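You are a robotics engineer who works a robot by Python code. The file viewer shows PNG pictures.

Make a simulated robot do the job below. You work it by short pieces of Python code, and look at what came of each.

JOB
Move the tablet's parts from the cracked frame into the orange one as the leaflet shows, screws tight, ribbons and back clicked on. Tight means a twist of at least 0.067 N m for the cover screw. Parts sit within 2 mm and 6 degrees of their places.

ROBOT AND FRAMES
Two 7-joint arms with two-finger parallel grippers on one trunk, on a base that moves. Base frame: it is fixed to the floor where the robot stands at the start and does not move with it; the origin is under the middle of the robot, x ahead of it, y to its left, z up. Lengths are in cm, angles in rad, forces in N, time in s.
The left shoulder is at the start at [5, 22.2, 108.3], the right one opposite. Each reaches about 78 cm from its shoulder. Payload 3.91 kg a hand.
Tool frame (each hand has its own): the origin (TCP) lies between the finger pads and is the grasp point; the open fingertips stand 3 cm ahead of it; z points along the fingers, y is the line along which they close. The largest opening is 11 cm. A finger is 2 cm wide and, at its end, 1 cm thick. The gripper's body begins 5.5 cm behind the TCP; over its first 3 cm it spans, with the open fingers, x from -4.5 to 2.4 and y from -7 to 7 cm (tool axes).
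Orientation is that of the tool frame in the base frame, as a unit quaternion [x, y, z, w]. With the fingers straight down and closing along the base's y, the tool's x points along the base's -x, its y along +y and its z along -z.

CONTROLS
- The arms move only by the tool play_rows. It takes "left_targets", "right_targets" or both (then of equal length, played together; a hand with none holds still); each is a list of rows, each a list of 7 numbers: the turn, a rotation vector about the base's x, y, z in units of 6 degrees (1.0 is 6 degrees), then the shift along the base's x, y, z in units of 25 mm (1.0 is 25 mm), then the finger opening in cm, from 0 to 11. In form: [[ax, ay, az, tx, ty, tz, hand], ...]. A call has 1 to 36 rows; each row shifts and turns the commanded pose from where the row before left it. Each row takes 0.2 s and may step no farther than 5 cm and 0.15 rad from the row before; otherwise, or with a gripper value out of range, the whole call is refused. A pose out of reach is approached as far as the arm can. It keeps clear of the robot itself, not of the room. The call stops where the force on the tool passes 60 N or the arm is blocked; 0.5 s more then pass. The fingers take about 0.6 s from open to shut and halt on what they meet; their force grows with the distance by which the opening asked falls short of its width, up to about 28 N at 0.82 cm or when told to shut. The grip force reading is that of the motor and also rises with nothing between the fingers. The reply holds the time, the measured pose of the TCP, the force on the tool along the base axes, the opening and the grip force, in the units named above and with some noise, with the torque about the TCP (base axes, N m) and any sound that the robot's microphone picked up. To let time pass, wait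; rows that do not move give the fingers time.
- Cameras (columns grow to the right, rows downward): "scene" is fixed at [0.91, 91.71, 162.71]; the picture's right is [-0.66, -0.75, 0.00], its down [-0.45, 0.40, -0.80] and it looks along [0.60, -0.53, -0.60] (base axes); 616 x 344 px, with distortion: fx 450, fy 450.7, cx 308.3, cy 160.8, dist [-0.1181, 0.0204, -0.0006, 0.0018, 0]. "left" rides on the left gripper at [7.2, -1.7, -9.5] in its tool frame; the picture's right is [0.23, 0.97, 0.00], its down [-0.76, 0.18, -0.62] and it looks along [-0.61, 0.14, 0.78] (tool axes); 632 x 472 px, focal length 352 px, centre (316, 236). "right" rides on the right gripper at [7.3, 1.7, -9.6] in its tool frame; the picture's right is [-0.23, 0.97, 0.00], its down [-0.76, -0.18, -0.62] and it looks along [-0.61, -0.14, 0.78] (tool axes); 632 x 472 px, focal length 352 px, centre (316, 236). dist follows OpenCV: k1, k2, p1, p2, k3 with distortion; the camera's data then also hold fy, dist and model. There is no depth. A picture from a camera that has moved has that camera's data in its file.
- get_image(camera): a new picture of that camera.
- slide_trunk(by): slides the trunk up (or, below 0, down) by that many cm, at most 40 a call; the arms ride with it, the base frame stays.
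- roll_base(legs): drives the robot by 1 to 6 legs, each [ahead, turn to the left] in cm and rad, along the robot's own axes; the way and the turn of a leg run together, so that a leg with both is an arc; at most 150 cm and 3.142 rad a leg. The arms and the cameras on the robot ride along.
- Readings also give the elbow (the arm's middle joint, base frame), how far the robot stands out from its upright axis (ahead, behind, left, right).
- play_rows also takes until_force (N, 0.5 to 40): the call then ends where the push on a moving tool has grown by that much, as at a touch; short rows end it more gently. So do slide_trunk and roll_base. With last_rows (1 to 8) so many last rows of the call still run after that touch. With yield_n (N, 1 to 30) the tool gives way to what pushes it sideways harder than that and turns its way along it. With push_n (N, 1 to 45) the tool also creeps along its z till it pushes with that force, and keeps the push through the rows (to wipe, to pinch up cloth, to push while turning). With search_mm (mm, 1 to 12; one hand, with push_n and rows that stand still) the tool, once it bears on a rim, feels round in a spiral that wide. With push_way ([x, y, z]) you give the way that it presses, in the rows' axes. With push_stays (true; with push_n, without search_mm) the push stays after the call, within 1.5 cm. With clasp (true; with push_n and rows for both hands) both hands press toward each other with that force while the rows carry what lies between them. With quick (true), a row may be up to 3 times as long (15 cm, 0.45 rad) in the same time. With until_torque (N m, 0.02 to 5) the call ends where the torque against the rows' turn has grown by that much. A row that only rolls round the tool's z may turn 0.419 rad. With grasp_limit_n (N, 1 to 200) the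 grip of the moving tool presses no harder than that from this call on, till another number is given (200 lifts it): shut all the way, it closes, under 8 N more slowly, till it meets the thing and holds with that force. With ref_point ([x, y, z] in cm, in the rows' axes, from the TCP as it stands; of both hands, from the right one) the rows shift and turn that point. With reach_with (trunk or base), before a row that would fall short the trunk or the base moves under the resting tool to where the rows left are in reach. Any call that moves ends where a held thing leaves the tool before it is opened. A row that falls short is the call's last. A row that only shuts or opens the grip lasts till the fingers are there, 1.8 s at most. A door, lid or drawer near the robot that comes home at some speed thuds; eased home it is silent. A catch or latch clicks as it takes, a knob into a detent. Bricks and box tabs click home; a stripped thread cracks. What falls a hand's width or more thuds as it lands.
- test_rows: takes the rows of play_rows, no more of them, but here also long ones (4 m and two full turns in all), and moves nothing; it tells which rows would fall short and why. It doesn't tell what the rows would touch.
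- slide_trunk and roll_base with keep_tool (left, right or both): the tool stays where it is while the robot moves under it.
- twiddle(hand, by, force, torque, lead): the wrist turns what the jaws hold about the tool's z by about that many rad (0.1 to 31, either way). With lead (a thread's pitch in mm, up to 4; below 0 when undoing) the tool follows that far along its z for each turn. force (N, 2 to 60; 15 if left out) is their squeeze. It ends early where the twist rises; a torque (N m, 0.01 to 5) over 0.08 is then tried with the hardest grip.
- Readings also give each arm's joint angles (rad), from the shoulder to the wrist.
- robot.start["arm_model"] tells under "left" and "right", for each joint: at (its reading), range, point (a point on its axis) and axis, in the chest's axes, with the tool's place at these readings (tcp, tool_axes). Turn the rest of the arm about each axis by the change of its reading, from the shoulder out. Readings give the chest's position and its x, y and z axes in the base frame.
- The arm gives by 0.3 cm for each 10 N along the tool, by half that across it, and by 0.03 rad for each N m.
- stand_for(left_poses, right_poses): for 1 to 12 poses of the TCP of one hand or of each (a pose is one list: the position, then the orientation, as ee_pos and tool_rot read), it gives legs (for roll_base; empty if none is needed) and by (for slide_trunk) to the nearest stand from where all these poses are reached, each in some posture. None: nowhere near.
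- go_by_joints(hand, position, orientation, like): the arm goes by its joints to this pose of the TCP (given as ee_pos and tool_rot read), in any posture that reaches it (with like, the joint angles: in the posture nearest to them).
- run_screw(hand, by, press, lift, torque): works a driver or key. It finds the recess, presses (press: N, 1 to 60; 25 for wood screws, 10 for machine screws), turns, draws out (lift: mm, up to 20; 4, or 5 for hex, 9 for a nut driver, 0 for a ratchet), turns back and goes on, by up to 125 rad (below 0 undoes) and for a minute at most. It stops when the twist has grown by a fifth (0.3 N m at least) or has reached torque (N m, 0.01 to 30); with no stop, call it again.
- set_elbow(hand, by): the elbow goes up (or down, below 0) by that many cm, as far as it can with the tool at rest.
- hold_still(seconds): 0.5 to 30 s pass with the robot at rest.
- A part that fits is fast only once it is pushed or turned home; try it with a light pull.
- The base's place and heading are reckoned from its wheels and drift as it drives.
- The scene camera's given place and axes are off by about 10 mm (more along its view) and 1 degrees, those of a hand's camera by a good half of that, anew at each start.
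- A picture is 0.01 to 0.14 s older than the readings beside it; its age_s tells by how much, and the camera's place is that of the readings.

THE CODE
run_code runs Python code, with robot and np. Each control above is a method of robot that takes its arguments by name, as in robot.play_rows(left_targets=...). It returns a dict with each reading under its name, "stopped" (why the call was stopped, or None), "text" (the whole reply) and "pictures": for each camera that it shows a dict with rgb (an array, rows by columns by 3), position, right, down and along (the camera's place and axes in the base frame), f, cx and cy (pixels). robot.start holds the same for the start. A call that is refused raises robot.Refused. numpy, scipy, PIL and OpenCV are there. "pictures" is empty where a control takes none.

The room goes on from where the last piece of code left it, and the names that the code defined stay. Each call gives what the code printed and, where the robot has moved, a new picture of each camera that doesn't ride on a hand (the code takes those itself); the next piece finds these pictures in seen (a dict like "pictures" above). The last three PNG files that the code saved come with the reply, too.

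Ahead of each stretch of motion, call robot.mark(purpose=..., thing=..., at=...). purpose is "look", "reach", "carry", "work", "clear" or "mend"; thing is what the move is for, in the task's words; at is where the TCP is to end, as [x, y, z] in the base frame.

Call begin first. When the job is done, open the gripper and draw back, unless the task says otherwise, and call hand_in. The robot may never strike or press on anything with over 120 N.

Request:
begin()

```text
The code runs in /workdir/runs/start0.
clock: 0.0
left_ee_pos: [33.78, 22.06, 104.83]
left_tool_rot: [-0.001, 1.0, 0.0, 0.0]
left_wrist_force: [0.6, 0.0, 0.9]
left_torque: [0.03, 0.01, -0.01]
left_opening: 11.0
left_grasp_force: 0.2
left_joint angles: [-0.452, 2.271, 0.817, 2.098, 2.222, -1.454, 0.922]
left_elbow: [15.26, 44.02, 126.19]
right_ee_pos: [33.4, -7.0, 108.61]
right_tool_rot: [0.0, 1.0, 0.0, 0.0]
right_wrist_force: [0.7, -0.7, -0.6]
right_torque: [0.0, 0.01, 0.0]
right_opening: 10.99
right_grasp_force: 0.1
right_joint angles: [1.841, 0.452, -1.192, 1.888, -1.157, 1.946, -1.578]
right_elbow: [31.4, -33.5, 116.78]
trunk travel left (down, up): [-32.5, 15.7]
robot x, y, heading: [-0.14, -0.01, 0.001]
stands out: [38.8, 29.3, 51.2, 40.0]
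chest position: [0.0, -0.04, 108.32]
chest axes: [[1.0, 0.0, 0.0], [0.0, 1.0, 0.0], [0.0, 0.0, 1.0]]
at 0 s; pictures: scene
```

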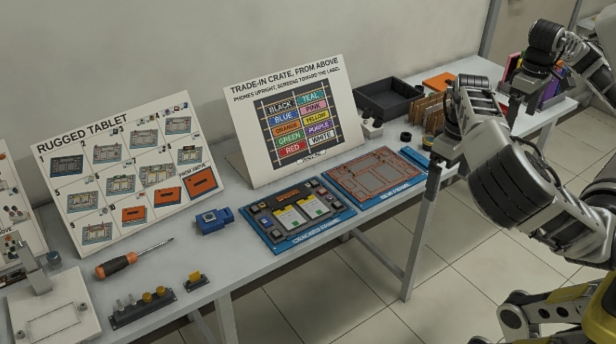

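```python
from PIL import Image
import cv2, json
print(robot.start.keys())
print(robot.start['text'] if 'text' in robot.start else '')
print(robot.start['arm_model'])
def save(p,name,s=1,crop=None):
    im=Image.fromarray(p['rgb'])
    if crop: im=im.crop(crop)
    if s!=1: im=im.resize((int(im.width*s),int(im.height*s)),Image.LANCZOS)
    im.save(name)
P={}
for c in ['scene','left','right']:
    r=robot.get_image(camera=c)
    p=r['pictures'][c]; P[c]=p
    print(c,{k:v for k,v in p.items() if k!='rgb'})
save(P['scene'],'scene.png',3)
save(P['left'],'left.png',2)
save(P['right'],'right.png',2)
```

```text
dict_keys(['stopped', 'text', 'clock', 'left_ee_pos', 'left_tool_rot', 'left_wrist_force', 'left_torque', 'left_opening', 'left_grasp_force', 'left_joint angles', 'left_elbow', 'right_ee_pos', 'right_tool_rot', 'right_wrist_force', 'right_torque', 'right_opening', 'right_grasp_force', 'right_joint angles', 'right_elbow', 'trunk travel left (down, up)', 'robot x, y, heading', 'stands out', 'chest position', 'chest axes', 'pictures', 'arm_model'])
clock: 0.0
left_ee_pos: [33.78, 22.06, 104.83]
left_tool_rot: [-0.001, 1.0, 0.0, 0.0]
left_wrist_force: [0.6, 0.0, 0.9]
left_torque: [0.03, 0.01, -0.01]
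left_opening: 11.0
left_grasp_force: 0.2
left_joint angles: [-0.452, 2.271, 0.817, 2.098, 2.222, -1.454, 0.922]
left_elbow: [15.26, 44.02, 126.19]
right_ee_pos: [33.4, -7.0, 108.61]
right_tool_rot: [0.0, 1.0, 0.0, 0.0]
right_wrist_force: [0.7, -0.7, -0.6]
right_torque: [0.0, 0.01, 0.0]
right_opening: 10.99
right_grasp_force: 0.1
right_joint angles: [1.841, 0.452, -1.192, 1.888, -1.157, 1.946, -1.578]
right_elbow: [31.4, -33.5, 116.78]
trunk travel left (down, up): [-32.5, 15.7]
robot x, y, heading: [-0.14, -0.01, 0.001]
stands out: [38.8, 29.3, 51.2, 40.0]
chest position: [0.0, -0.04, 108.32]
chest axes: [[1.0, 0.0, 0.0], [0.0, 1.0, 0.0], [0.0, 0.0, 1.0]]
{'left': {'at': [-0.45221, 2.27102, 0.81681, 2.09789, 2.2225, -1.45334, 0.92188], 'range': [[-1.15192, 2.96706], [-0.40143, 2.56563], [-2.56563, 2.56563], [0.03491, 2.51327], [-2.86234, 2.86234], [-2.00713, 2.00713], [-3.00197, 3.00197]], 'point': [[5.0, 15.78, 0.0], [5.0, 22.22, 0.0], [7.51, 29.05, 5.17], [15.1, 44.04, 17.65], [21.99, 37.61, 17.78], [33.76, 22.12, 15.5], [33.76, 22.12, 10.0]], 'axis': [[0.0, -1.0, 0.0], [0.8995, 0.0, -0.4369], [-0.2815, -0.7647, -0.5796], [0.427, 0.4411, -0.7894], [-0.6011, 0.7906, 0.1166], [-0.7961, -0.6052, -0.0004], [-0.0007, 0.0001, 1.0]], 'slides': [False, False, False, False, False, False, False], 'tcp': [33.77, 22.12, -3.5], 'tool_axes': [[-1.0, -0.001, -0.0007], [-0.001, 1.0, -0.0001], [0.0007, -0.0001, -1.0]]}, 'right': {'at': [1.84132, 0.45274, -1.19241, 1.8888, -1.15715, 1.94552, -1.57778], 'range': [[-1.15192, 2.96706], [-0.40143, 2.56563], [-2.56563, 2.56563], [0.03491, 2.51327], [-2.86234, 2.86234], [-2.00713, 2.00713], [-3.00197, 3.00197]], 'point': [[5.0, -15.78, 0.0], [5.0, -22.22, 0.0], [12.74, -26.13, 2.15], [31.37, -33.57, 8.08], [33.27, -25.3, 12.2], [33.42, -7.08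, 19.37], [33.41, -7.08, 13.87]], 'axis': [[0.0, -1.0, 0.0], [0.2672, 0.0, -0.9636], [0.8665, -0.4374, 0.2403], [-0.404, -0.3322, 0.8523], [0.0074, 0.9305, 0.3662], [-1.0, 0.0077, 0.0006], [-0.0006, 0.0003, -1.0]], 'slides': [False, False, False, False, False, False, False], 'tcp': [33.41, -7.08, 0.37], 'tool_axes': [[-1.0, 0.0007, 0.0006], [0.0007, 1.0, 0.0003], [-0.0006, 0.0003, -1.0]]}}
scene {'position': array([  0.91,  91.71, 162.71]), 'right': array([-0.6621, -0.7494,  0.    ]), 'down': array([-0.4479,  0.3957, -0.8018]), 'along': array([ 0.6009, -0.5308, -0.5976]), 'f': 450.0, 'cx': 308.3, 'cy': 160.8, 'fy': 450.7, 'dist': array([-0.1181,  0.0204, -0.0006,  0.0018,  0.    ]), 'model': 'radial', 'age_s': 0.033}
left {'position': array([ 26.46,  20.35, 114.35]), 'right': array([-2.281e-01,  9.736e-01, -4.000e-04]), 'down': array([0.7618, 0.1788, 0.6226]), 'along': array([ 0.6063,  0.1418, -0.7826]), 'f': 352.1, 'cx': 316.0, 'cy': 236.0, 'age_s': 0.026}
right {'position': array([ 26.18,  -5.3 , 118.27]), 'right': array([2.271e-01, 9.739e-01, 5.000e-04]), 'down': array([ 0.7615, -0.1779,  0.6233]), 'along': array([ 0.6071, -0.1411, -0.782 ]), 'f': 352.1, 'cx': 316.0, 'cy': 236.0, 'age_s': 0.031}
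at 0 s; pictures: scene.png, left.png, right.png
```

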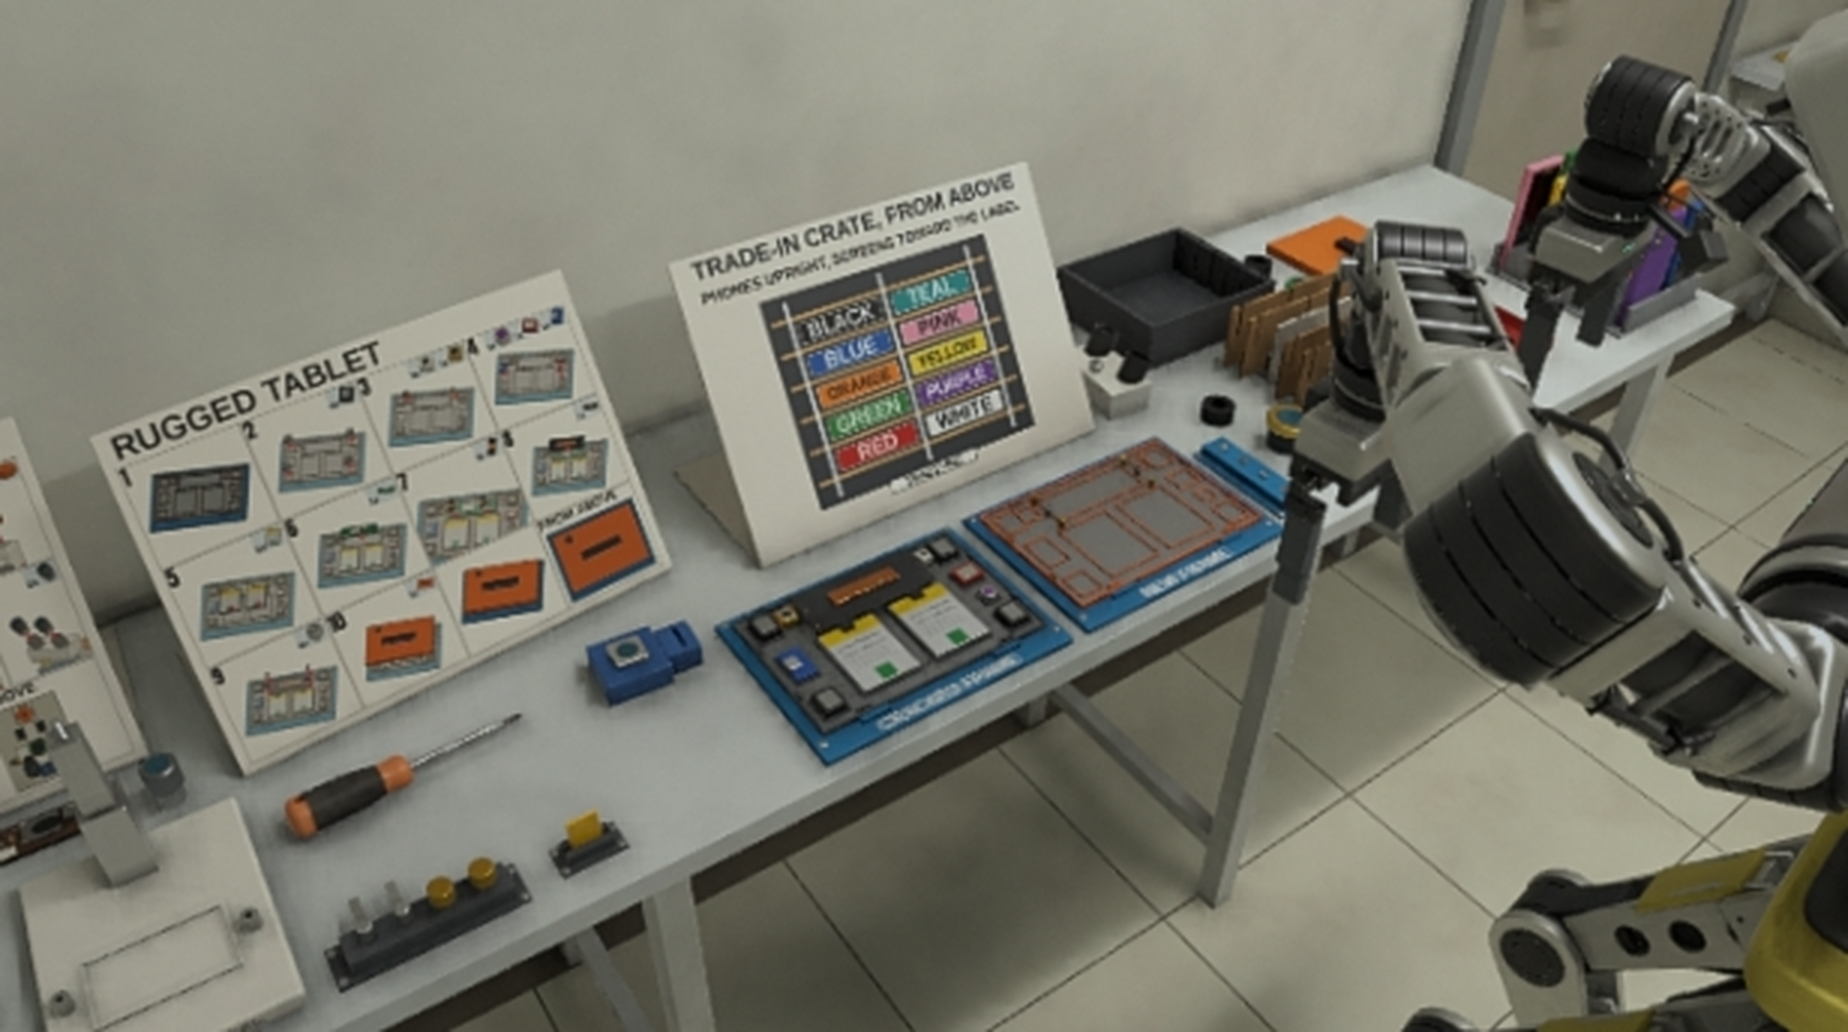

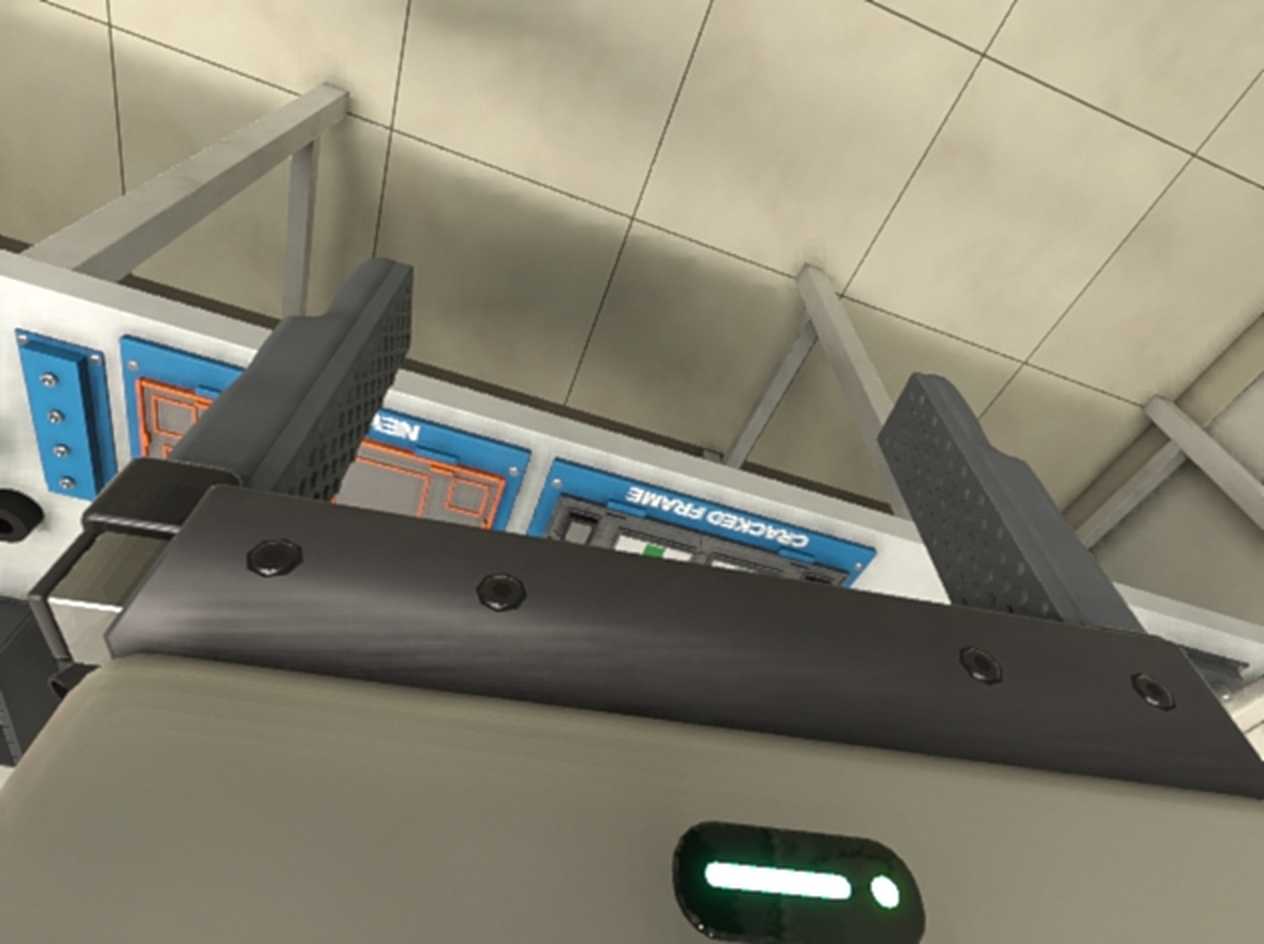

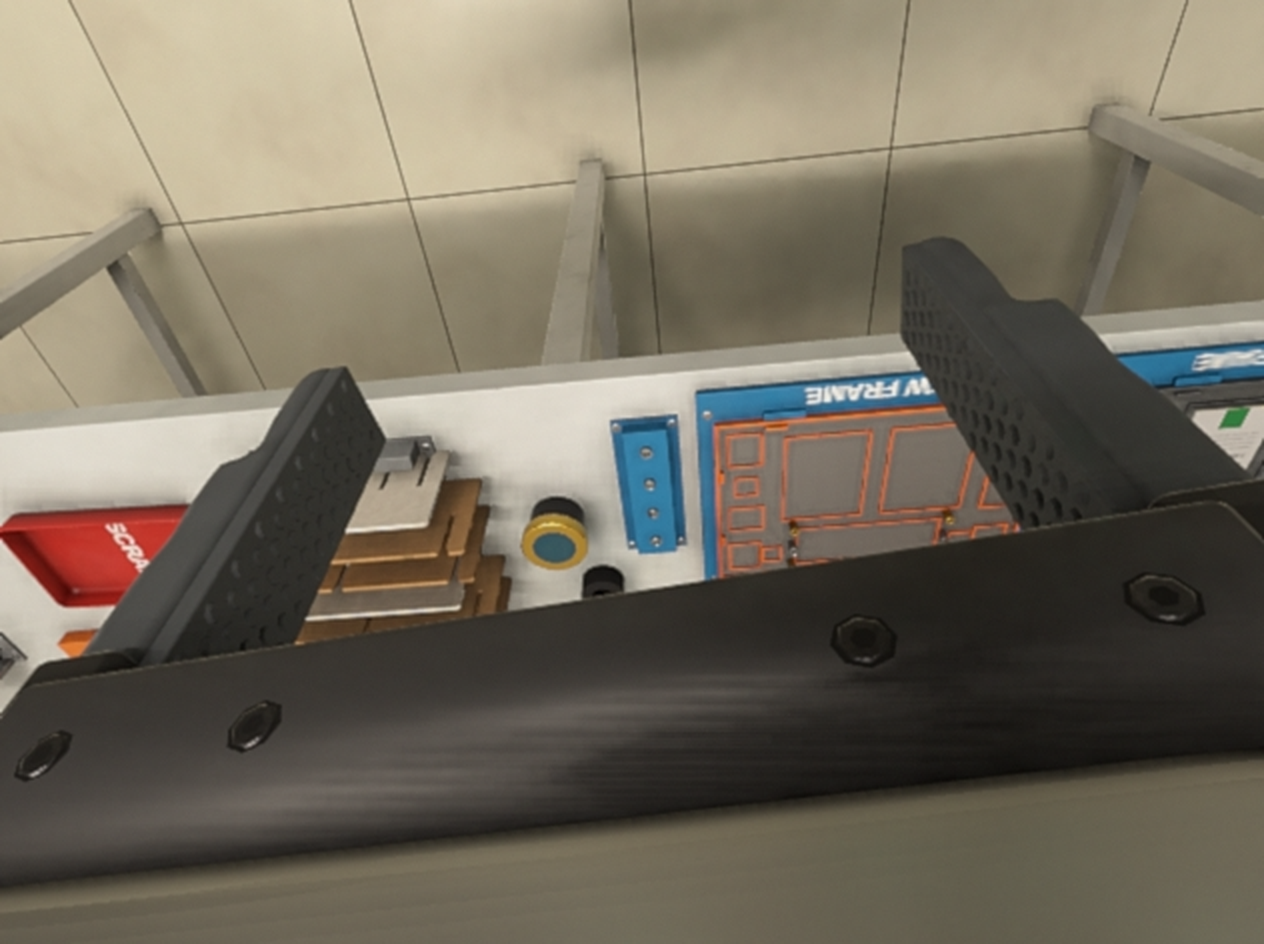

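```python
def grab(c,n=8):
    ps=[robot.get_image(camera=c)['pictures'][c] for i in range(n)]
    p=dict(ps[-1]); p['rgb']=np.clip(np.mean([q['rgb'].astype(float) for q in ps],0)+.5,0,255).astype(np.uint8)
    for k in ['position','right','down','along']:
        p[k]=np.mean([q[k] for q in ps],0)
    return p
S0=grab('scene',16)
save(S0,'a.png',8,(20,80,235,265))
save(S0,'b.png',8,(225,135,440,265))
save(S0,'c.png',7,(340,40,590,190))
```

```text
at 0 s; pictures: a.png, b.png, c.png
```

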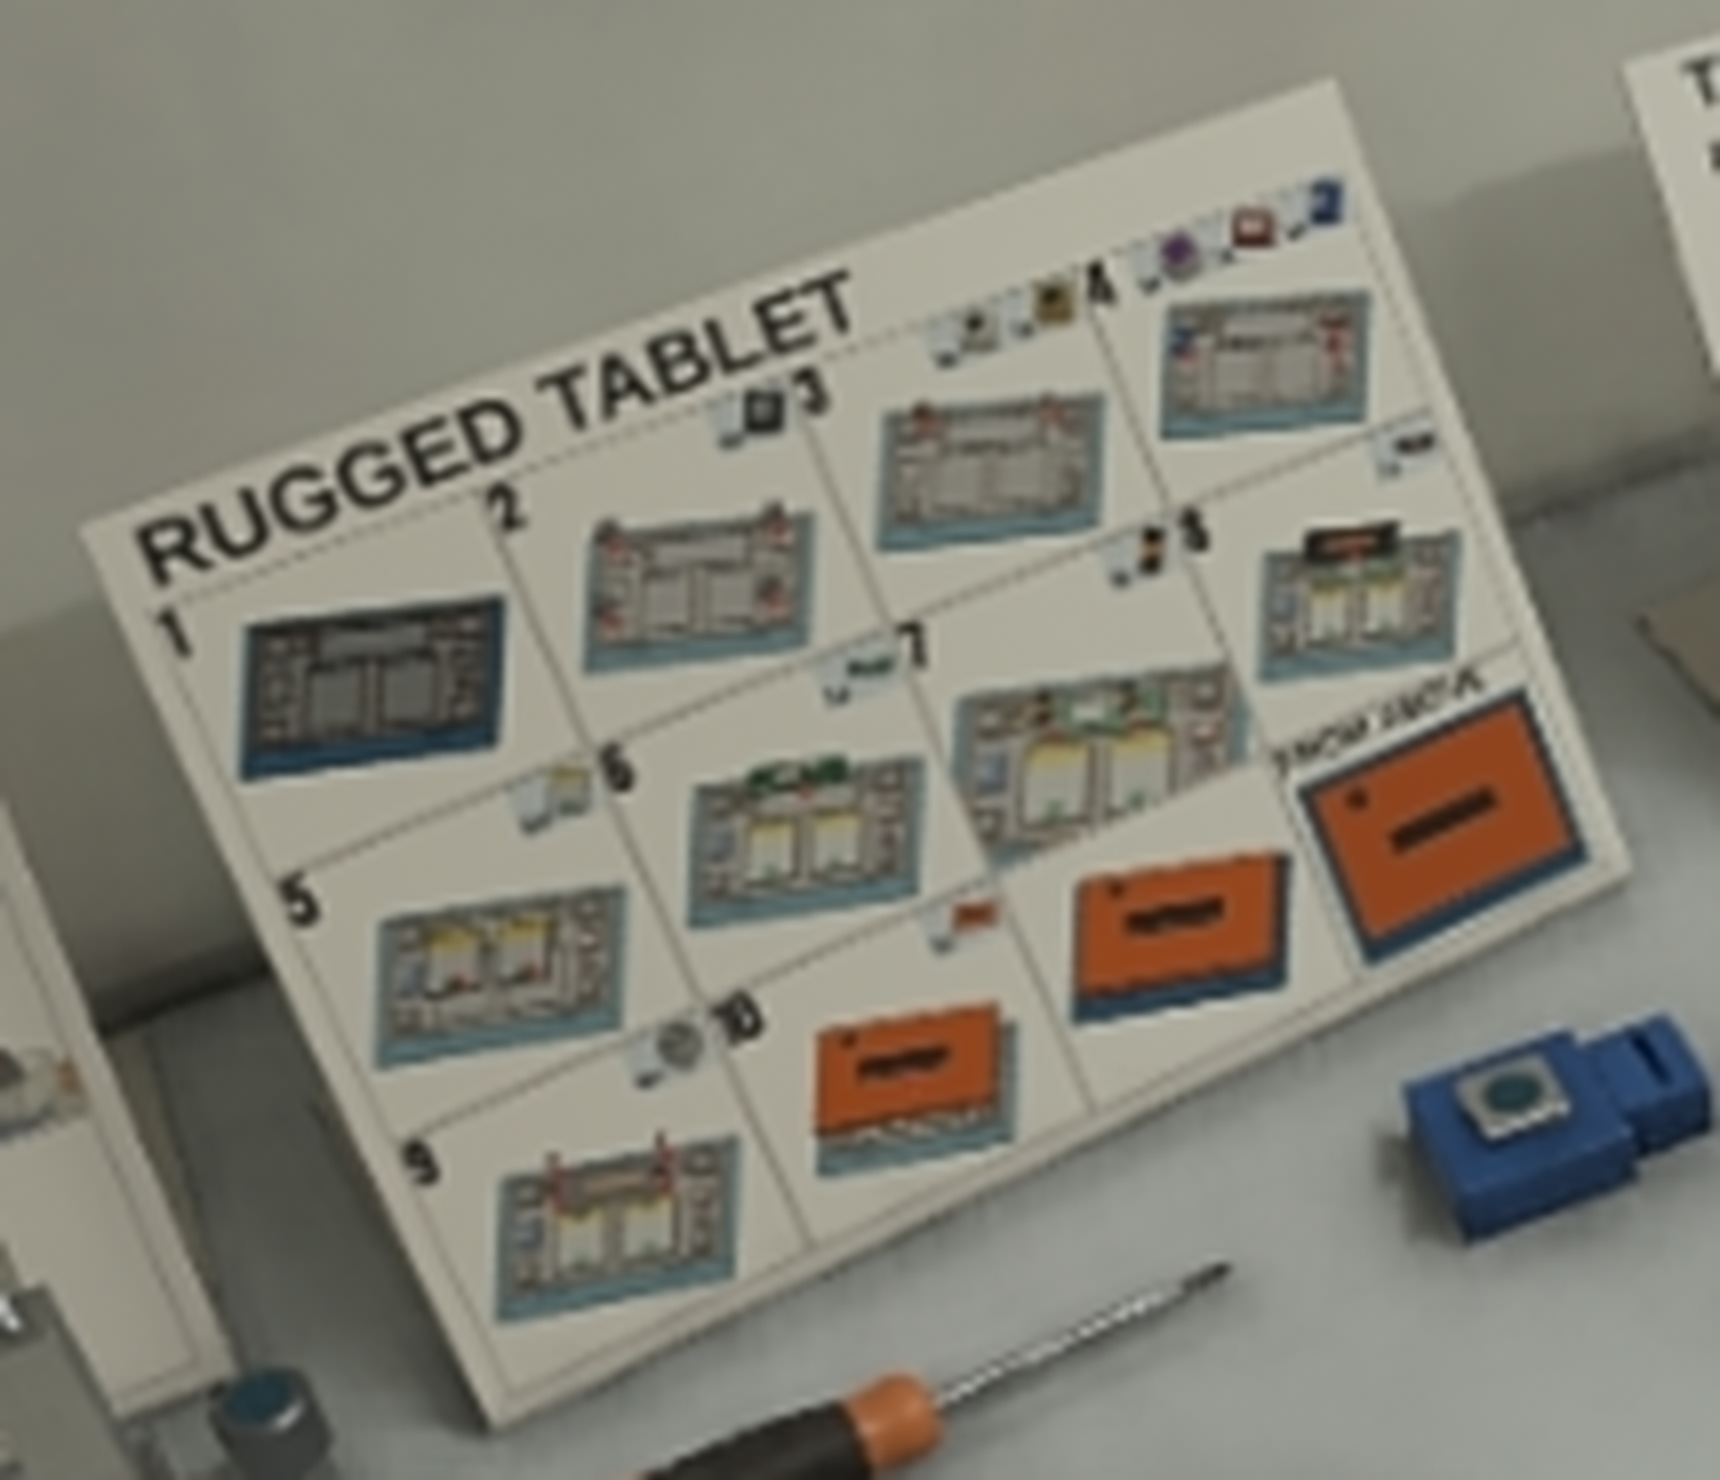

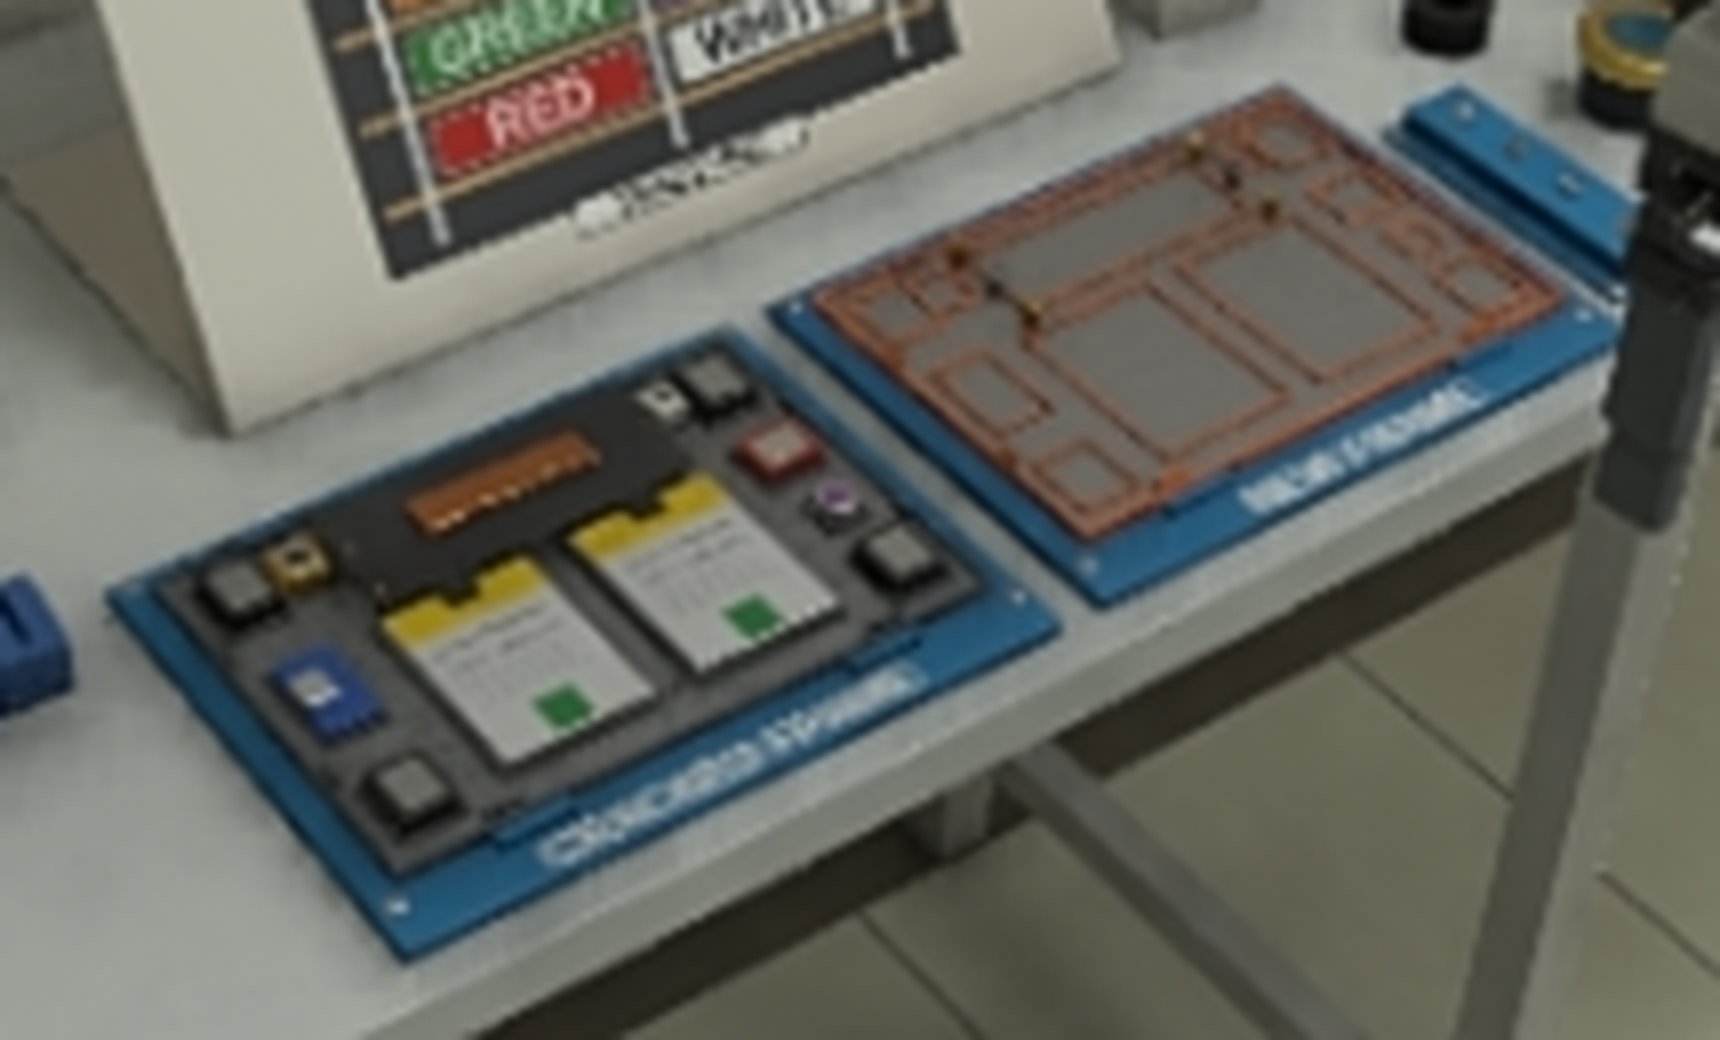

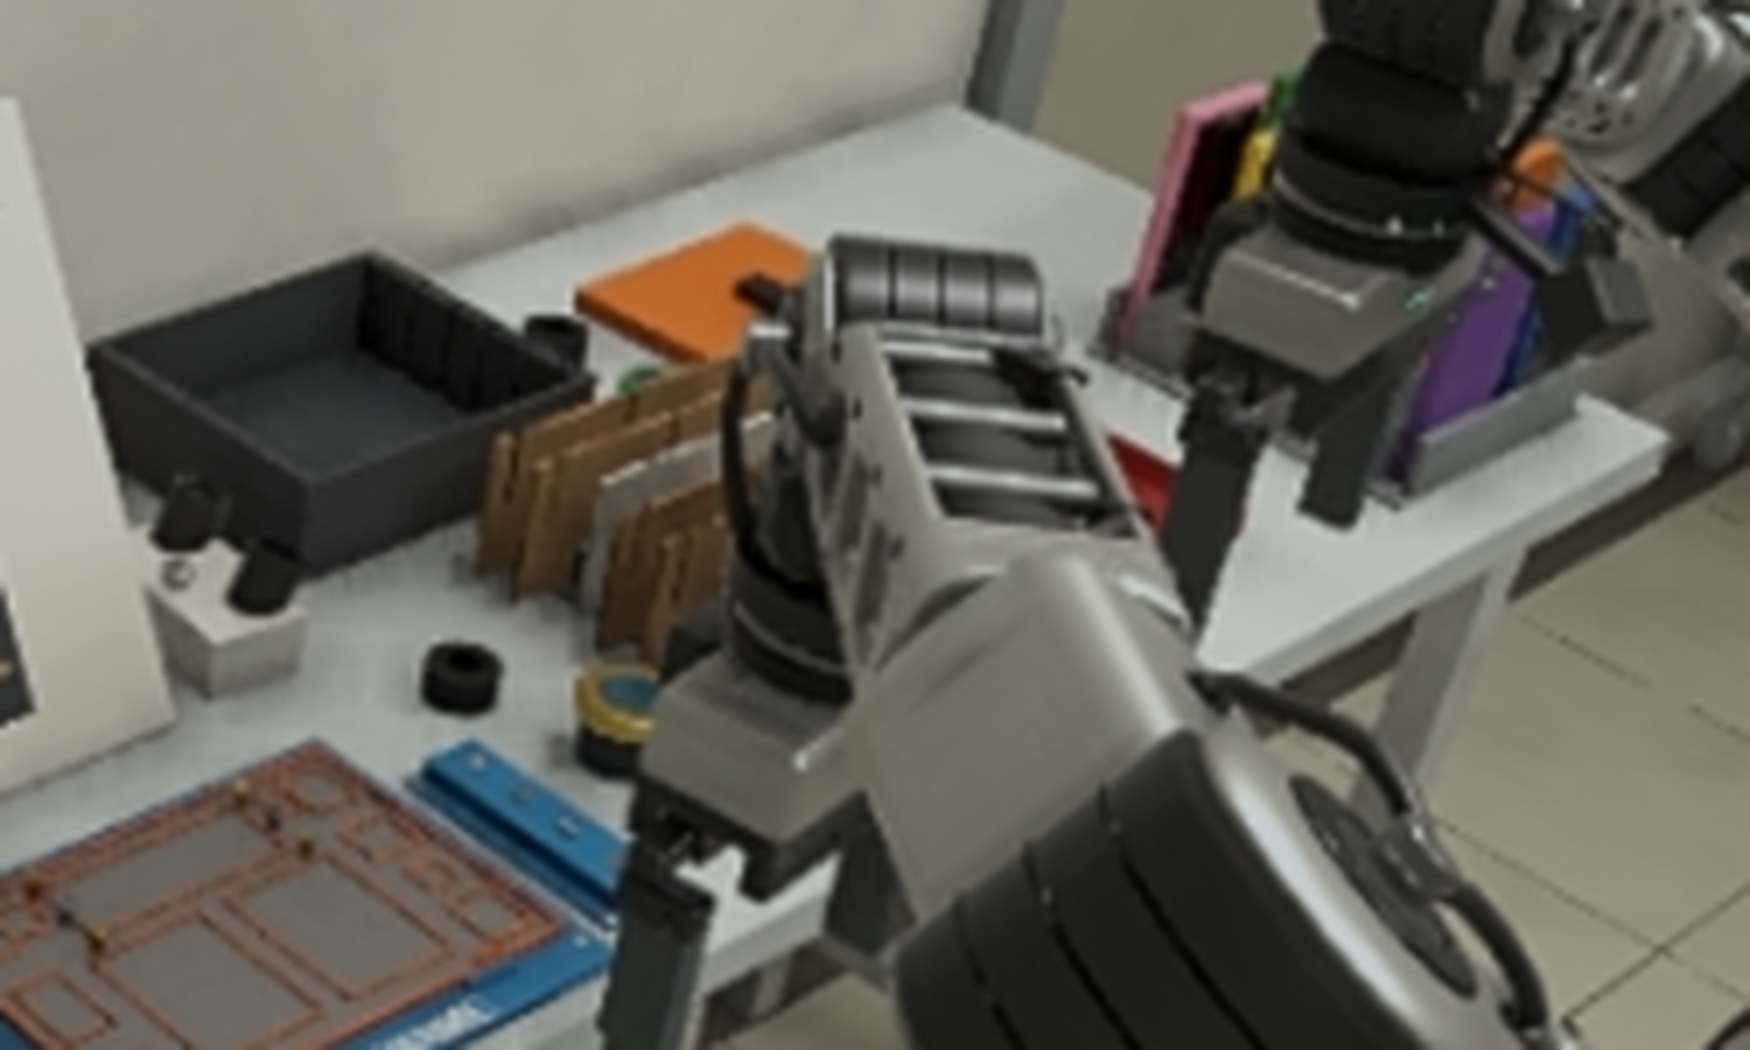

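```python
from scipy.spatial.transform import Rotation as Rot
from scipy.optimize import least_squares
def Kof(p): return np.array([[p['f'],0,p['cx']],[0,p.get('fy',p['f']),p['cy']],[0,0,1.]])
def Rof(p): return np.array([p['right'],p['down'],p['along']])
def ray(p,uv):
    uv=np.array(uv,float).reshape(-1,1,2)
    n=cv2.undistortPoints(uv,Kof(p),np.array(p['dist']) if 'dist' in p else None).reshape(-1,2)
    d=np.c_[n,np.ones(len(n))]@Rof(p)
    return d/np.linalg.norm(d,axis=1)[:,None]
def onz(p,uv,z):
    d=ray(p,uv); t=(z-p['position'][2])/d[:,2]
    return (p['position']+d*t[:,None]).squeeze()
def proj(p,X):
    X=np.array(X,float).reshape(-1,3)
    c=(X-p['position'])@Rof(p).T
    x=c[:,0]/c[:,2]; y=c[:,1]/c[:,2]
    if 'dist' in p:
        k1,k2,p1,p2,k3=p['dist']; r2=x*x+y*y; s=1+k1*r2+k2*r2**2+k3*r2**3
        x,y=x*s+2*p1*x*y+p2*(r2+2*x*x), y*s+p1*(r2+2*y*y)+2*p2*x*y
    return np.c_[x*p['f']+p['cx'],y*p.get('fy',p['f'])+p['cy']]
def tri(obs):
    A=np.zeros((3,3));b=np.zeros(3);L=[]
    for p,uv in obs:
        d=ray(p,uv)[0];M=np.eye(3)-np.outer(d,d);A+=M;b+=M@p['position'];L.append((M,p['position']))
    X=np.linalg.solve(A,b)
    return X,[float(np.linalg.norm(M@(X-o))) for M,o in L]
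np.set_printoptions(precision=2,suppress=True,linewidth=150)
L0=grab('left');R0=grab('right')
sb=lambda u,v:(225+u/8-.5,135+v/8-.5)
h=lambda u,v:(u/2-.5,v/2-.5)
print(tri([(S0,sb(1583,316)),(L0,h(132,366)),(R0,h(707,415))]))
print(tri([(L0,h(132,366)),(R0,h(707,415))]))
print(tri([(S0,sb(1090,567)),(L0,h(513,470))]))
print(tri([(S0,sb(1018,598)),(L0,h(557,483))]))
print(tri([(S0,sb(398,906)),(L0,h(858,566))]))
for a,b in [((49,380),(646,453)),((55,416),(650,485)),((60,451),(653,513)),((67,483),(656,542))]:
    print(tri([(L0,h(*a)),(R0,h(*b))]))
```

```text
(array([57.13, -6.47, 75.07]), [2.3939692267099435, 1.2194338421116533, 1.2353016292710954])
(array([56.83, -6.59, 73.45]), [0.06710774966702557, 0.06710774966701459])
(array([59.91, 18.92, 76.26]), [1.7939563626943826, 1.7939563626944])
(array([60.28, 22.15, 76.45]), [1.8435476709092957, 1.8435476709092813])
(array([63.46, 46.91, 76.2 ]), [1.8389697611149922, 1.8389697611149827])
(array([ 58.89, -11.84,  73.96]), [0.028670888949461334, 0.028670888949468162])
(array([ 61.99, -12.22,  74.01]), [0.060441832702238116, 0.06044183270223894])
(array([ 65.06, -12.62,  74.06]), [0.005079029378197437, 0.005079029378202801])
(array([ 68.5 , -13.1 ,  73.86]), [0.09546882354156584, 0.09546882354157023])
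at 0 s; pictures: none, as the robot has not moved
```

```python
sc=lambda u,v:(340+u/7-.5,40+v/7-.5)
zp=73.3
pts=[onz(L0,h(132,366),zp),onz(L0,h(513,470),zp),onz(L0,h(557,483),zp),onz(L0,h(858,566),zp),[68.5,-13.1,74.0],[65.06,-12.62,74.06],[61.99,-12.22,74.0]]
uv=[sb(1583,316),sb(1090,567),sb(1018,598),sb(398,906),sb(1463,110),sb(1518,148),sb(1569,185)]
pts=np.array(pts);print(pts)
def adj(p,x):
    q=dict(p);R=Rot.from_rotvec(x[:3]).as_matrix()
    for k in ['right','down','along']: q[k]=R@p[k]
    q['position']=p['position']+x[3:6];return q
f=lambda x:np.r_[(proj(adj(S0,x),pts)-uv).ravel()/1.0,x[:3]/0.017,x[3:]/1.2]
s=least_squares(f,np.zeros(6));print(s.x,s.fun)
xS=s.x;SC=adj(S0,xS)
def ortho(p,z,x0,x1,y0,y1,ppc,name=None,grid=None):
    xs=np.arange(x1,x0,-1/ppc);ys=np.arange(y1,y0,-1/ppc)
    X,Y=np.meshgrid(xs,ys,indexing='ij')
    uv=proj(p,np.c_[X.ravel(),Y.ravel(),np.full(X.size,z)]).reshape(X.shape+(2,)).astype(np.float32)
    im=cv2.remap(p['rgb'],uv[...,0],uv[...,1],cv2.INTER_CUBIC)
    if grid:
        for x in np.arange(np.ceil(x0/grid)*grid,x1,grid):
            r=int(round((x1-x)*ppc));im[r,::4]=(255,255,0);cv2.putText(im,'%g'%x,(2,r-2),0,.45,(255,255,0),1)
        for y in np.arange(np.ceil(y0/grid)*grid,y1,grid):
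            c=int(round((y1-y)*ppc));im[::4,c]=(255,255,0);cv2.putText(im,'%g'%y,(c+2,12),0,.45,(255,255,0),1)
    if name: Image.fromarray(im).save(name)
    return im
ortho(SC,72.5,30,135,-110,130,7,'a.png',10);
ortho(R0,72.5,35,95,-90,40,10,'b.png',10);
```

```text
[[ 57.02  -6.71  73.3 ]
 [ 60.02  19.05  73.3 ]
 [ 60.51  22.43  73.3 ]
 [ 63.61  48.27  73.3 ]
 [ 68.5  -13.1   74.  ]
 [ 65.06 -12.62  74.06]
 [ 61.99 -12.22  74.  ]]
[ 0.    0.02 -0.   -1.37  2.7   0.28] [ 0.45 -0.52 -0.18 -0.07 -0.51  0.5  -0.65  0.71  0.   -0.42  0.34 -0.16  0.57  0.06  0.13  1.23 -0.11 -1.14  2.25  0.23]
Traceback (most recent call last):
  File "code4", line 26, in <module>
    ortho(SC,72.5,30,135,-110,130,7,'a.png',10);
    ~~~~~^^^^^^^^^^^^^^^^^^^^^^^^^^^^^^^^^^^^^^
  File "code4", line 21, in ortho
    r=int(round((x1-x)*ppc));im[r,::4]=(255,255,0);cv2.putText(im,'%g'%x,(2,r-2),0,.45,(255,255,0),1)
                             ~~^^^^^^^
IndexError: index 735 is out of bounds for axis 0 with size 735
at 0 s; pictures: none, as the robot has not moved
```

```python
def ortho(p,z,x0,x1,y0,y1,ppc,name=None,grid=None):
    xs=x1-np.arange(int(round((x1-x0)*ppc)))/ppc;ys=y1-np.arange(int(round((y1-y0)*ppc)))/ppc
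    X,Y=np.meshgrid(xs,ys,indexing='ij')
    uv=proj(p,np.c_[X.ravel(),Y.ravel(),np.full(X.size,z)]).reshape(X.shape+(2,)).astype(np.float32)
    im=cv2.remap(p['rgb'],uv[...,0],uv[...,1],cv2.INTER_CUBIC)
    if grid:
        for x in np.arange(np.ceil(x0/grid)*grid,x1,grid):
            r=min(int(round((x1-x)*ppc)),im.shape[0]-1);im[r,::4]=(255,255,0);cv2.putText(im,'%g'%x,(2,r-2),0,.45,(255,255,0),1)
        for y in np.arange(np.ceil(y0/grid)*grid,y1,grid):
            c=min(int(round((y1-y)*ppc)),im.shape[1]-1);im[::4,c]=(255,255,0);cv2.putText(im,'%g'%y,(c+2,12),0,.45,(255,255,0),1)
    if name: Image.fromarray(im).save(name)
    return im
ortho(SC,72.5,30,135,-110,130,7,'a.png',10);
ortho(R0,72.5,35,95,-90,40,10,'b.png',10);
s3=lambda u,v:(u/3-.5,v/3-.5)
print('leaflet bottom',onz(SC,[s3(245,775),s3(670,570)],72.5))
print('crate card bottom',onz(SC,[s3(762,567),s3(1094,430)],72.5))
```

```text
leaflet bottom [[94.23 88.94 72.5 ]
 [92.76 45.08 72.5 ]]
crate card bottom [[87.04 37.69 72.5 ]
 [81.45 -5.68 72.5 ]]
at 0 s; pictures: a.png, b.png
```

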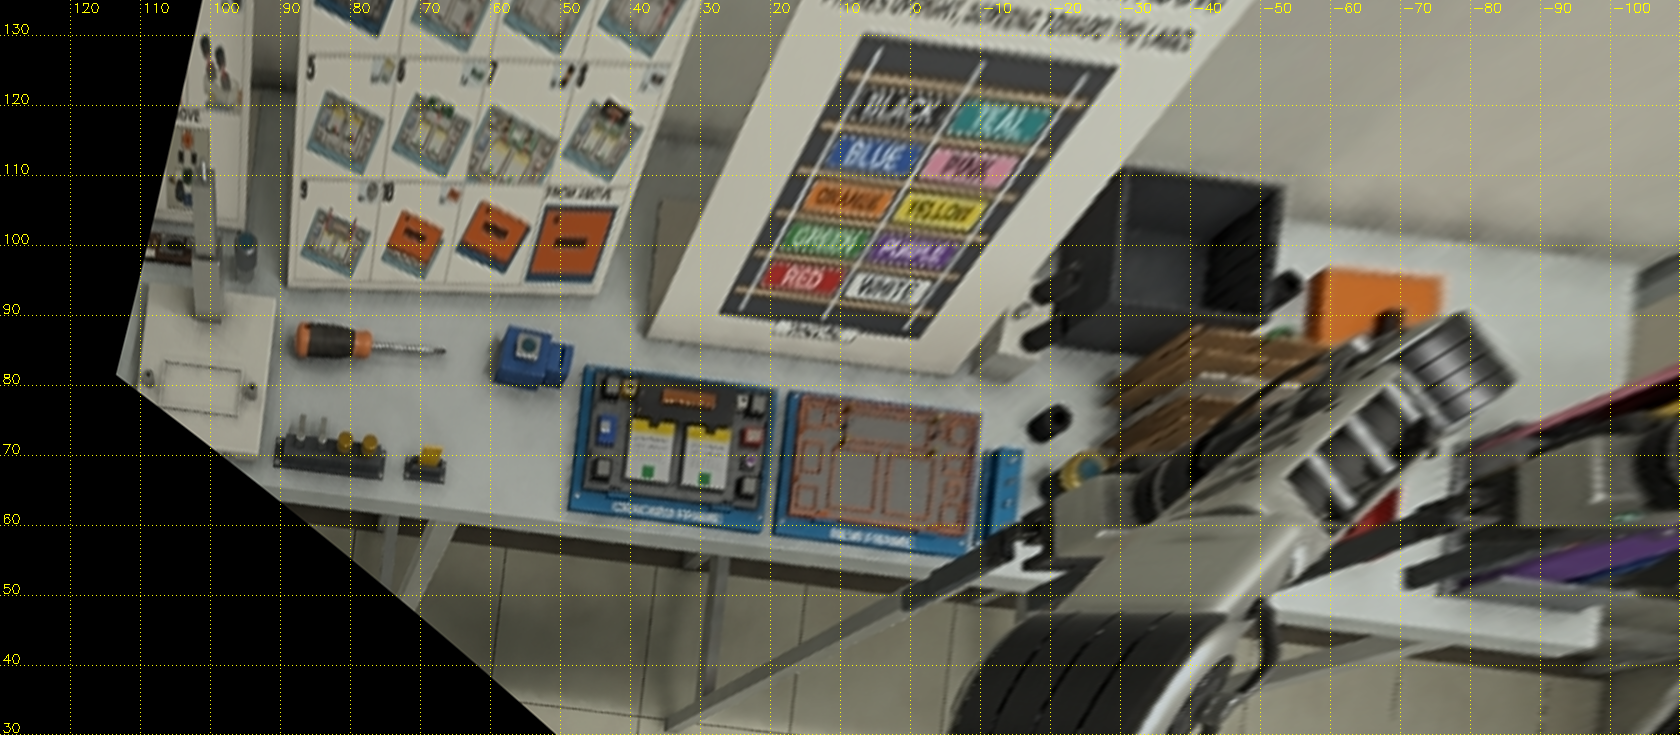

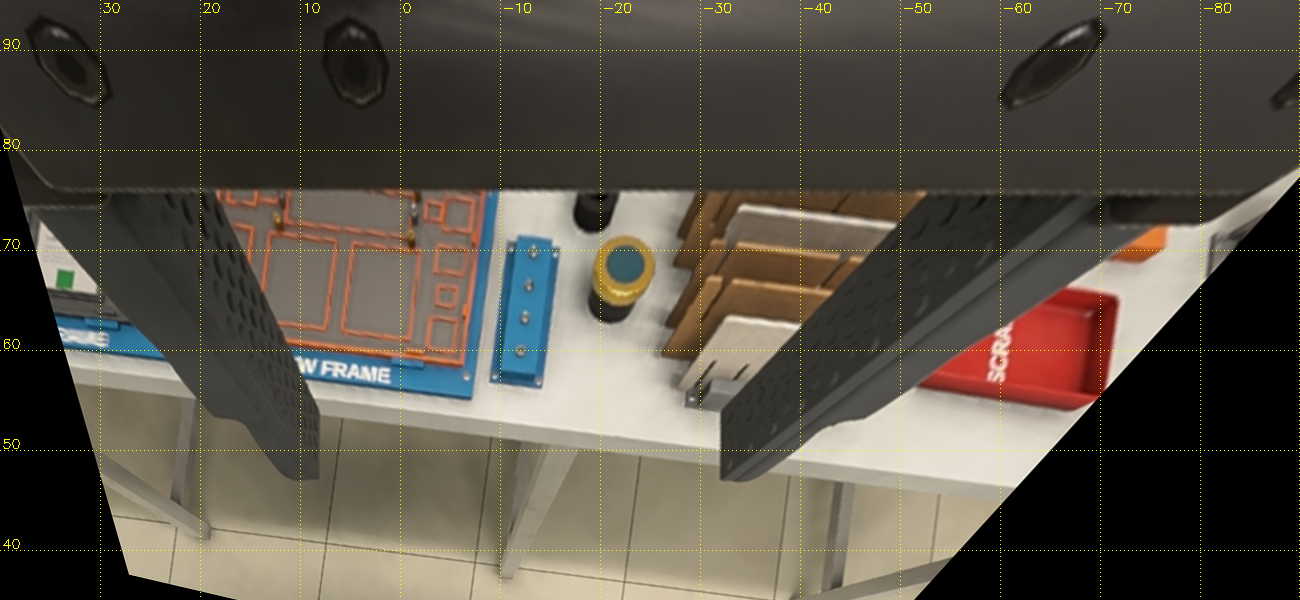

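```python
def Rdown(yaw,tilt=0):
    # fingers down, closing along base y when yaw=0; tilt>0 swings fingers forward
    return Rot.from_euler('z',yaw)*Rot.from_euler('y',-tilt)*Rot.from_quat([0,1,0,0])
def pose(p,R): return list(map(float,p))+list(map(float,R.as_quat()))
yb=-0.122
Lp=[pose(p,Rdown(yb+a)) for p in [(80,44,76),(67,45,76),(75,-6,76),(62,-5,76)] for a in [0,np.pi/2]]
r=robot.stand_for(left_poses=Lp);print(r['text'])
r=robot.stand_for(left_poses=Lp,right_poses=[pose(p,Rdown(yb)) for p in [(76,12,76),(60,-12,76),(76,-3,95)]]);print(r['text'])
r=robot.stand_for(right_poses=[pose(p,Rdown(yb)) for p in [(82,-66,78)]]);print(r['text'])
r=robot.stand_for(left_poses=[pose(p,Rdown(yb+np.pi/2)) for p in [(86,82,76)]]);print(r['text'])
B1,B2=onz(SC,[s3(245,775),s3(670,570)],72.5)
e=(B2-B1)/np.linalg.norm(B2-B1)
for B,uv in [(B1,s3(91,437)),(B2,s3(561,270))]:
    d=ray(SC,uv)[0];t=(B-SC['position'])@e/(d@e);print(SC['position']+t*d)
def ff(x):
    n=np.cross(e,[0,0,1]);n*=np.sign(n[0]);up=n*np.cos(x[1])+np.array([0,0,1])*np.sin(x[1])
    return (proj(SC,[B1+x[0]*up,B2+x[0]*up])-[s3(91,437),s3(561,270)]).ravel()
s=least_squares(ff,[30,1]);print(s.x,s.fun)
r=robot.get_image(camera='left');print(r['text'])
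```

```text
legs: [[0.0, 0.244], [30.92, 0.0], [0.0, -0.768]]
by: 0.0
legs: [[0.0, 0.38], [40.39, 0.0], [0.0, -0.642]]
by: 0.0
legs: [[0.0, -0.983], [54.08, 0.0], [0.0, 0.983]]
by: -10.0
legs: [[0.0, 0.785], [53.03, 0.0], [0.0, -1.047]]
by: 0.0
[103.58  88.63 103.69]
[107.54  44.59 100.52]
[31.72  1.09] [-0.44  0.31 -0.01 -0.13]
taken
at 0 s; pictures: scene
```

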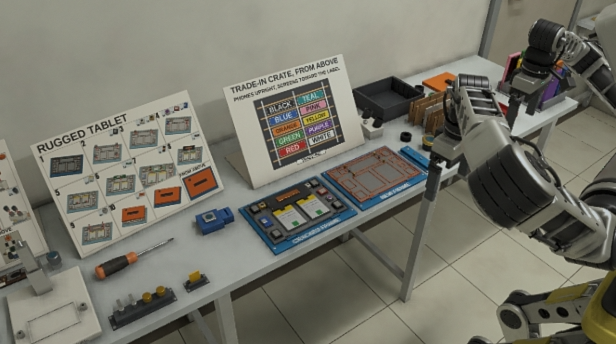

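```python
for nm,uv in [('knee',s3(1533,957)),('knee front',s3(1490,935)),('low',s3(1405,1025)),('hip',s3(1800,960))]:
    d=ray(SC,uv)[0]
    print(nm,[ (SC['position']+d*(y-SC['position'][1])/d[1]).round(1) for y in (0,8,16,25)])
for nm,uv in [('foot',s3(1215,905))]:
    print(onz(SC,uv,0))
print('feet L',onz(L0,[h(335,90),h(812,268),h(1160,400)],0))
print('feet R',onz(R0,[h(148,212),h(592,162),h(1105,108)],0))
AM=robot.start['arm_model']
def fk(hand,q,full=False):
    m=AM[hand];R=np.eye(3);t=np.zeros(3);pts=[];axs=[]
    for i in range(7):
        a=np.array(m['axis'][i]);a=a/np.linalg.norm(a);p=np.array(m['point'][i])
        pts.append(R@p+t);axs.append(R@a)
        Ri=Rot.from_rotvec(a*(q[i]-m['at'][i])).as_matrix()
        t=R@(p-Ri@p)+t;R=R@Ri
    T=R@np.array(m['tcp'])+t;A=R@np.array(m['tool_axes']).T
    return (T,A,np.array(pts),np.array(axs)) if full else (T,A)
for hand in ['left','right']:
    m=AM[hand];P_=np.array(m['point']);print(np.linalg.norm(P_[3]-P_[1]),np.linalg.norm(P_[5]-P_[3]))
    for q4 in [0.035,0.3,0.6]:
        q=list(m['at']);q[3]=q4;T,A,pts_,_=fk(hand,q,True);print(q4,np.linalg.norm(pts_[5]-pts_[1]))
    print(fk(hand,[0]*7,True))
```

```text
knee [array([13.6,  0. , 48.1]), array([12.4,  8. , 57.9]), array([11.2, 16. , 67.6]), array([ 9.9, 25. , 78.5])]
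knee front [array([18.2,  0. , 47. ]), array([16.6,  8. , 56.8]), array([15. , 16. , 66.7]), array([13.2, 25. , 77.7])]
low [array([22.,  0., 25.]), array([20.1,  8. , 36.7]), array([18.2, 16. , 48.4]), array([16.1, 25. , 61.6])]
hip [array([-5.2, -0. , 68.2]), array([-4.8,  8. , 76.2]), array([-4.4, 16. , 84.2]), array([-3.9, 25. , 93.3])]
[ 55.74 -13.1    0.  ]
feet L [[ 55.89 -17.13   0.  ]
 [ 65.2   60.35   0.  ]
 [ 74.58 135.3    0.  ]]
feet R [[ 45.84 -92.36  -0.  ]
 [ 54.99 -18.64   0.  ]
 [ 65.22  59.35   0.  ]]
29.826915697067975 28.86701404717848
0.035 58.61829766141109
0.3 58.498096767641385
0.6 57.125603340904334
(array([  5.  ,  22.2 , -77.56]), array([[-1.,  0., -0.],
       [ 0.,  1.,  0.],
       [ 0.,  0., -1.]]), array([[  5.  ,  15.78,   0.  ],
       [  5.  ,  22.22,   0.  ],
       [  5.  ,  22.21,  -8.93],
       [  7.01,  22.21, -29.76],
       [  5.  ,  22.21, -38.97],
       [  5.01,  22.2 , -58.56],
       [  5.  ,  22.2 , -64.06]]), array([[ 0., -1.,  0.],
       [ 1.,  0.,  0.],
       [-0.,  0.,  1.],
       [-0., -1.,  0.],
       [ 0.,  0.,  1.],
       [ 0., -1.,  0.],
       [ 0., -0.,  1.]]))
29.824248523642638 28.86843778246409
0.035 58.61707778063321
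0.3 58.496821105902775
0.6 57.12428869406021
(array([  5.  , -22.22, -77.56]), array([[-1., -0., -0.],
       [-0.,  1.,  0.],
       [ 0.,  0., -1.]]), array([[  5.  , -15.78,   0.  ],
       [  5.  , -22.22,   0.  ],
       [  5.  , -22.22,  -8.93],
       [  7.  , -22.22, -29.76],
       [  5.  , -22.22, -38.98],
       [  5.  , -22.21, -58.56],
       [  5.  , -22.22, -64.06]]), array([[ 0., -1.,  0.],
       [-1.,  0.,  0.],
       [-0.,  0., -1.],
       [ 0., -1., -0.],
       [-0.,  0., -1.],
       [ 0., -1., -0.],
       [-0.,  0., -1.]]))
at 0 s; pictures: none, as the robot has not moved
```

```python
def legs_end(legs,x=0,y=0,th=0):
    for a,t in legs:
        if abs(t)<1e-9: x+=a*np.cos(th);y+=a*np.sin(th)
        else:
            r_=a/t;x+=r_*(np.sin(th+t)-np.sin(th));y-=r_*(np.cos(th+t)-np.cos(th));th+=t
    return np.array([x,y,th])
Rb=Rot.from_euler('z',yb)
W=lambda u,v,z:Rb.apply([u,v,z])
for v in (28,-11):
  for u in (75,85,90,95,100,110):
    r=robot.stand_for(left_poses=[pose(W(u,v+22,85),Rdown(yb))],right_poses=[pose(W(u,v-22,85),Rdown(yb))])
    if r.get('legs') is not None:
        e_=legs_end(r['legs']);print(v,u,Rb.inv().apply([e_[0],e_[1],0])[:2],e_[2],r['by'])
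    else: print(v,u,r['text'])
print(onz(L0,[(0,0),(316,0),(631,0)],0),onz(R0,[(0,0),(316,0),(631,0)],0))
print(onz(L0,[(0,0),(316,0),(631,0)],25),onz(R0,[(0,0),(316,0),(631,0)],25))
```

```text
28 75 [28.87 11.07] 0.0 0.0
28 85 [35.41 19.43] 0.0 0.0
28 90 [35.41 19.43] 0.0 0.0
28 95 legs: None
by: None
28 100 legs: None
by: None
28 110 legs: None
by: None
-11 75 [ 24.16 -12.15] 0.0 0.0
-11 85 legs: None
by: None
-11 90 legs: None
by: None
-11 95 legs: None
by: None
-11 100 legs: None
by: None
-11 110 legs: None
by: None
[[ 55.1  -60.85   0.  ]
 [ 35.58  22.44   0.  ]
 [ 16.14 105.42   0.  ]] [[ 15.62 -93.58   0.  ]
 [ 35.71  -7.45   0.  ]
 [ 55.75  78.46   0.  ]]
[[ 48.84 -43.1   25.  ]
 [ 33.59  21.98  25.  ]
 [ 18.39  86.82  25.  ]] [[ 17.86 -74.92  25.  ]
 [ 33.7   -7.    25.  ]
 [ 49.5   60.76  25.  ]]
at 0 s; pictures: scene
```

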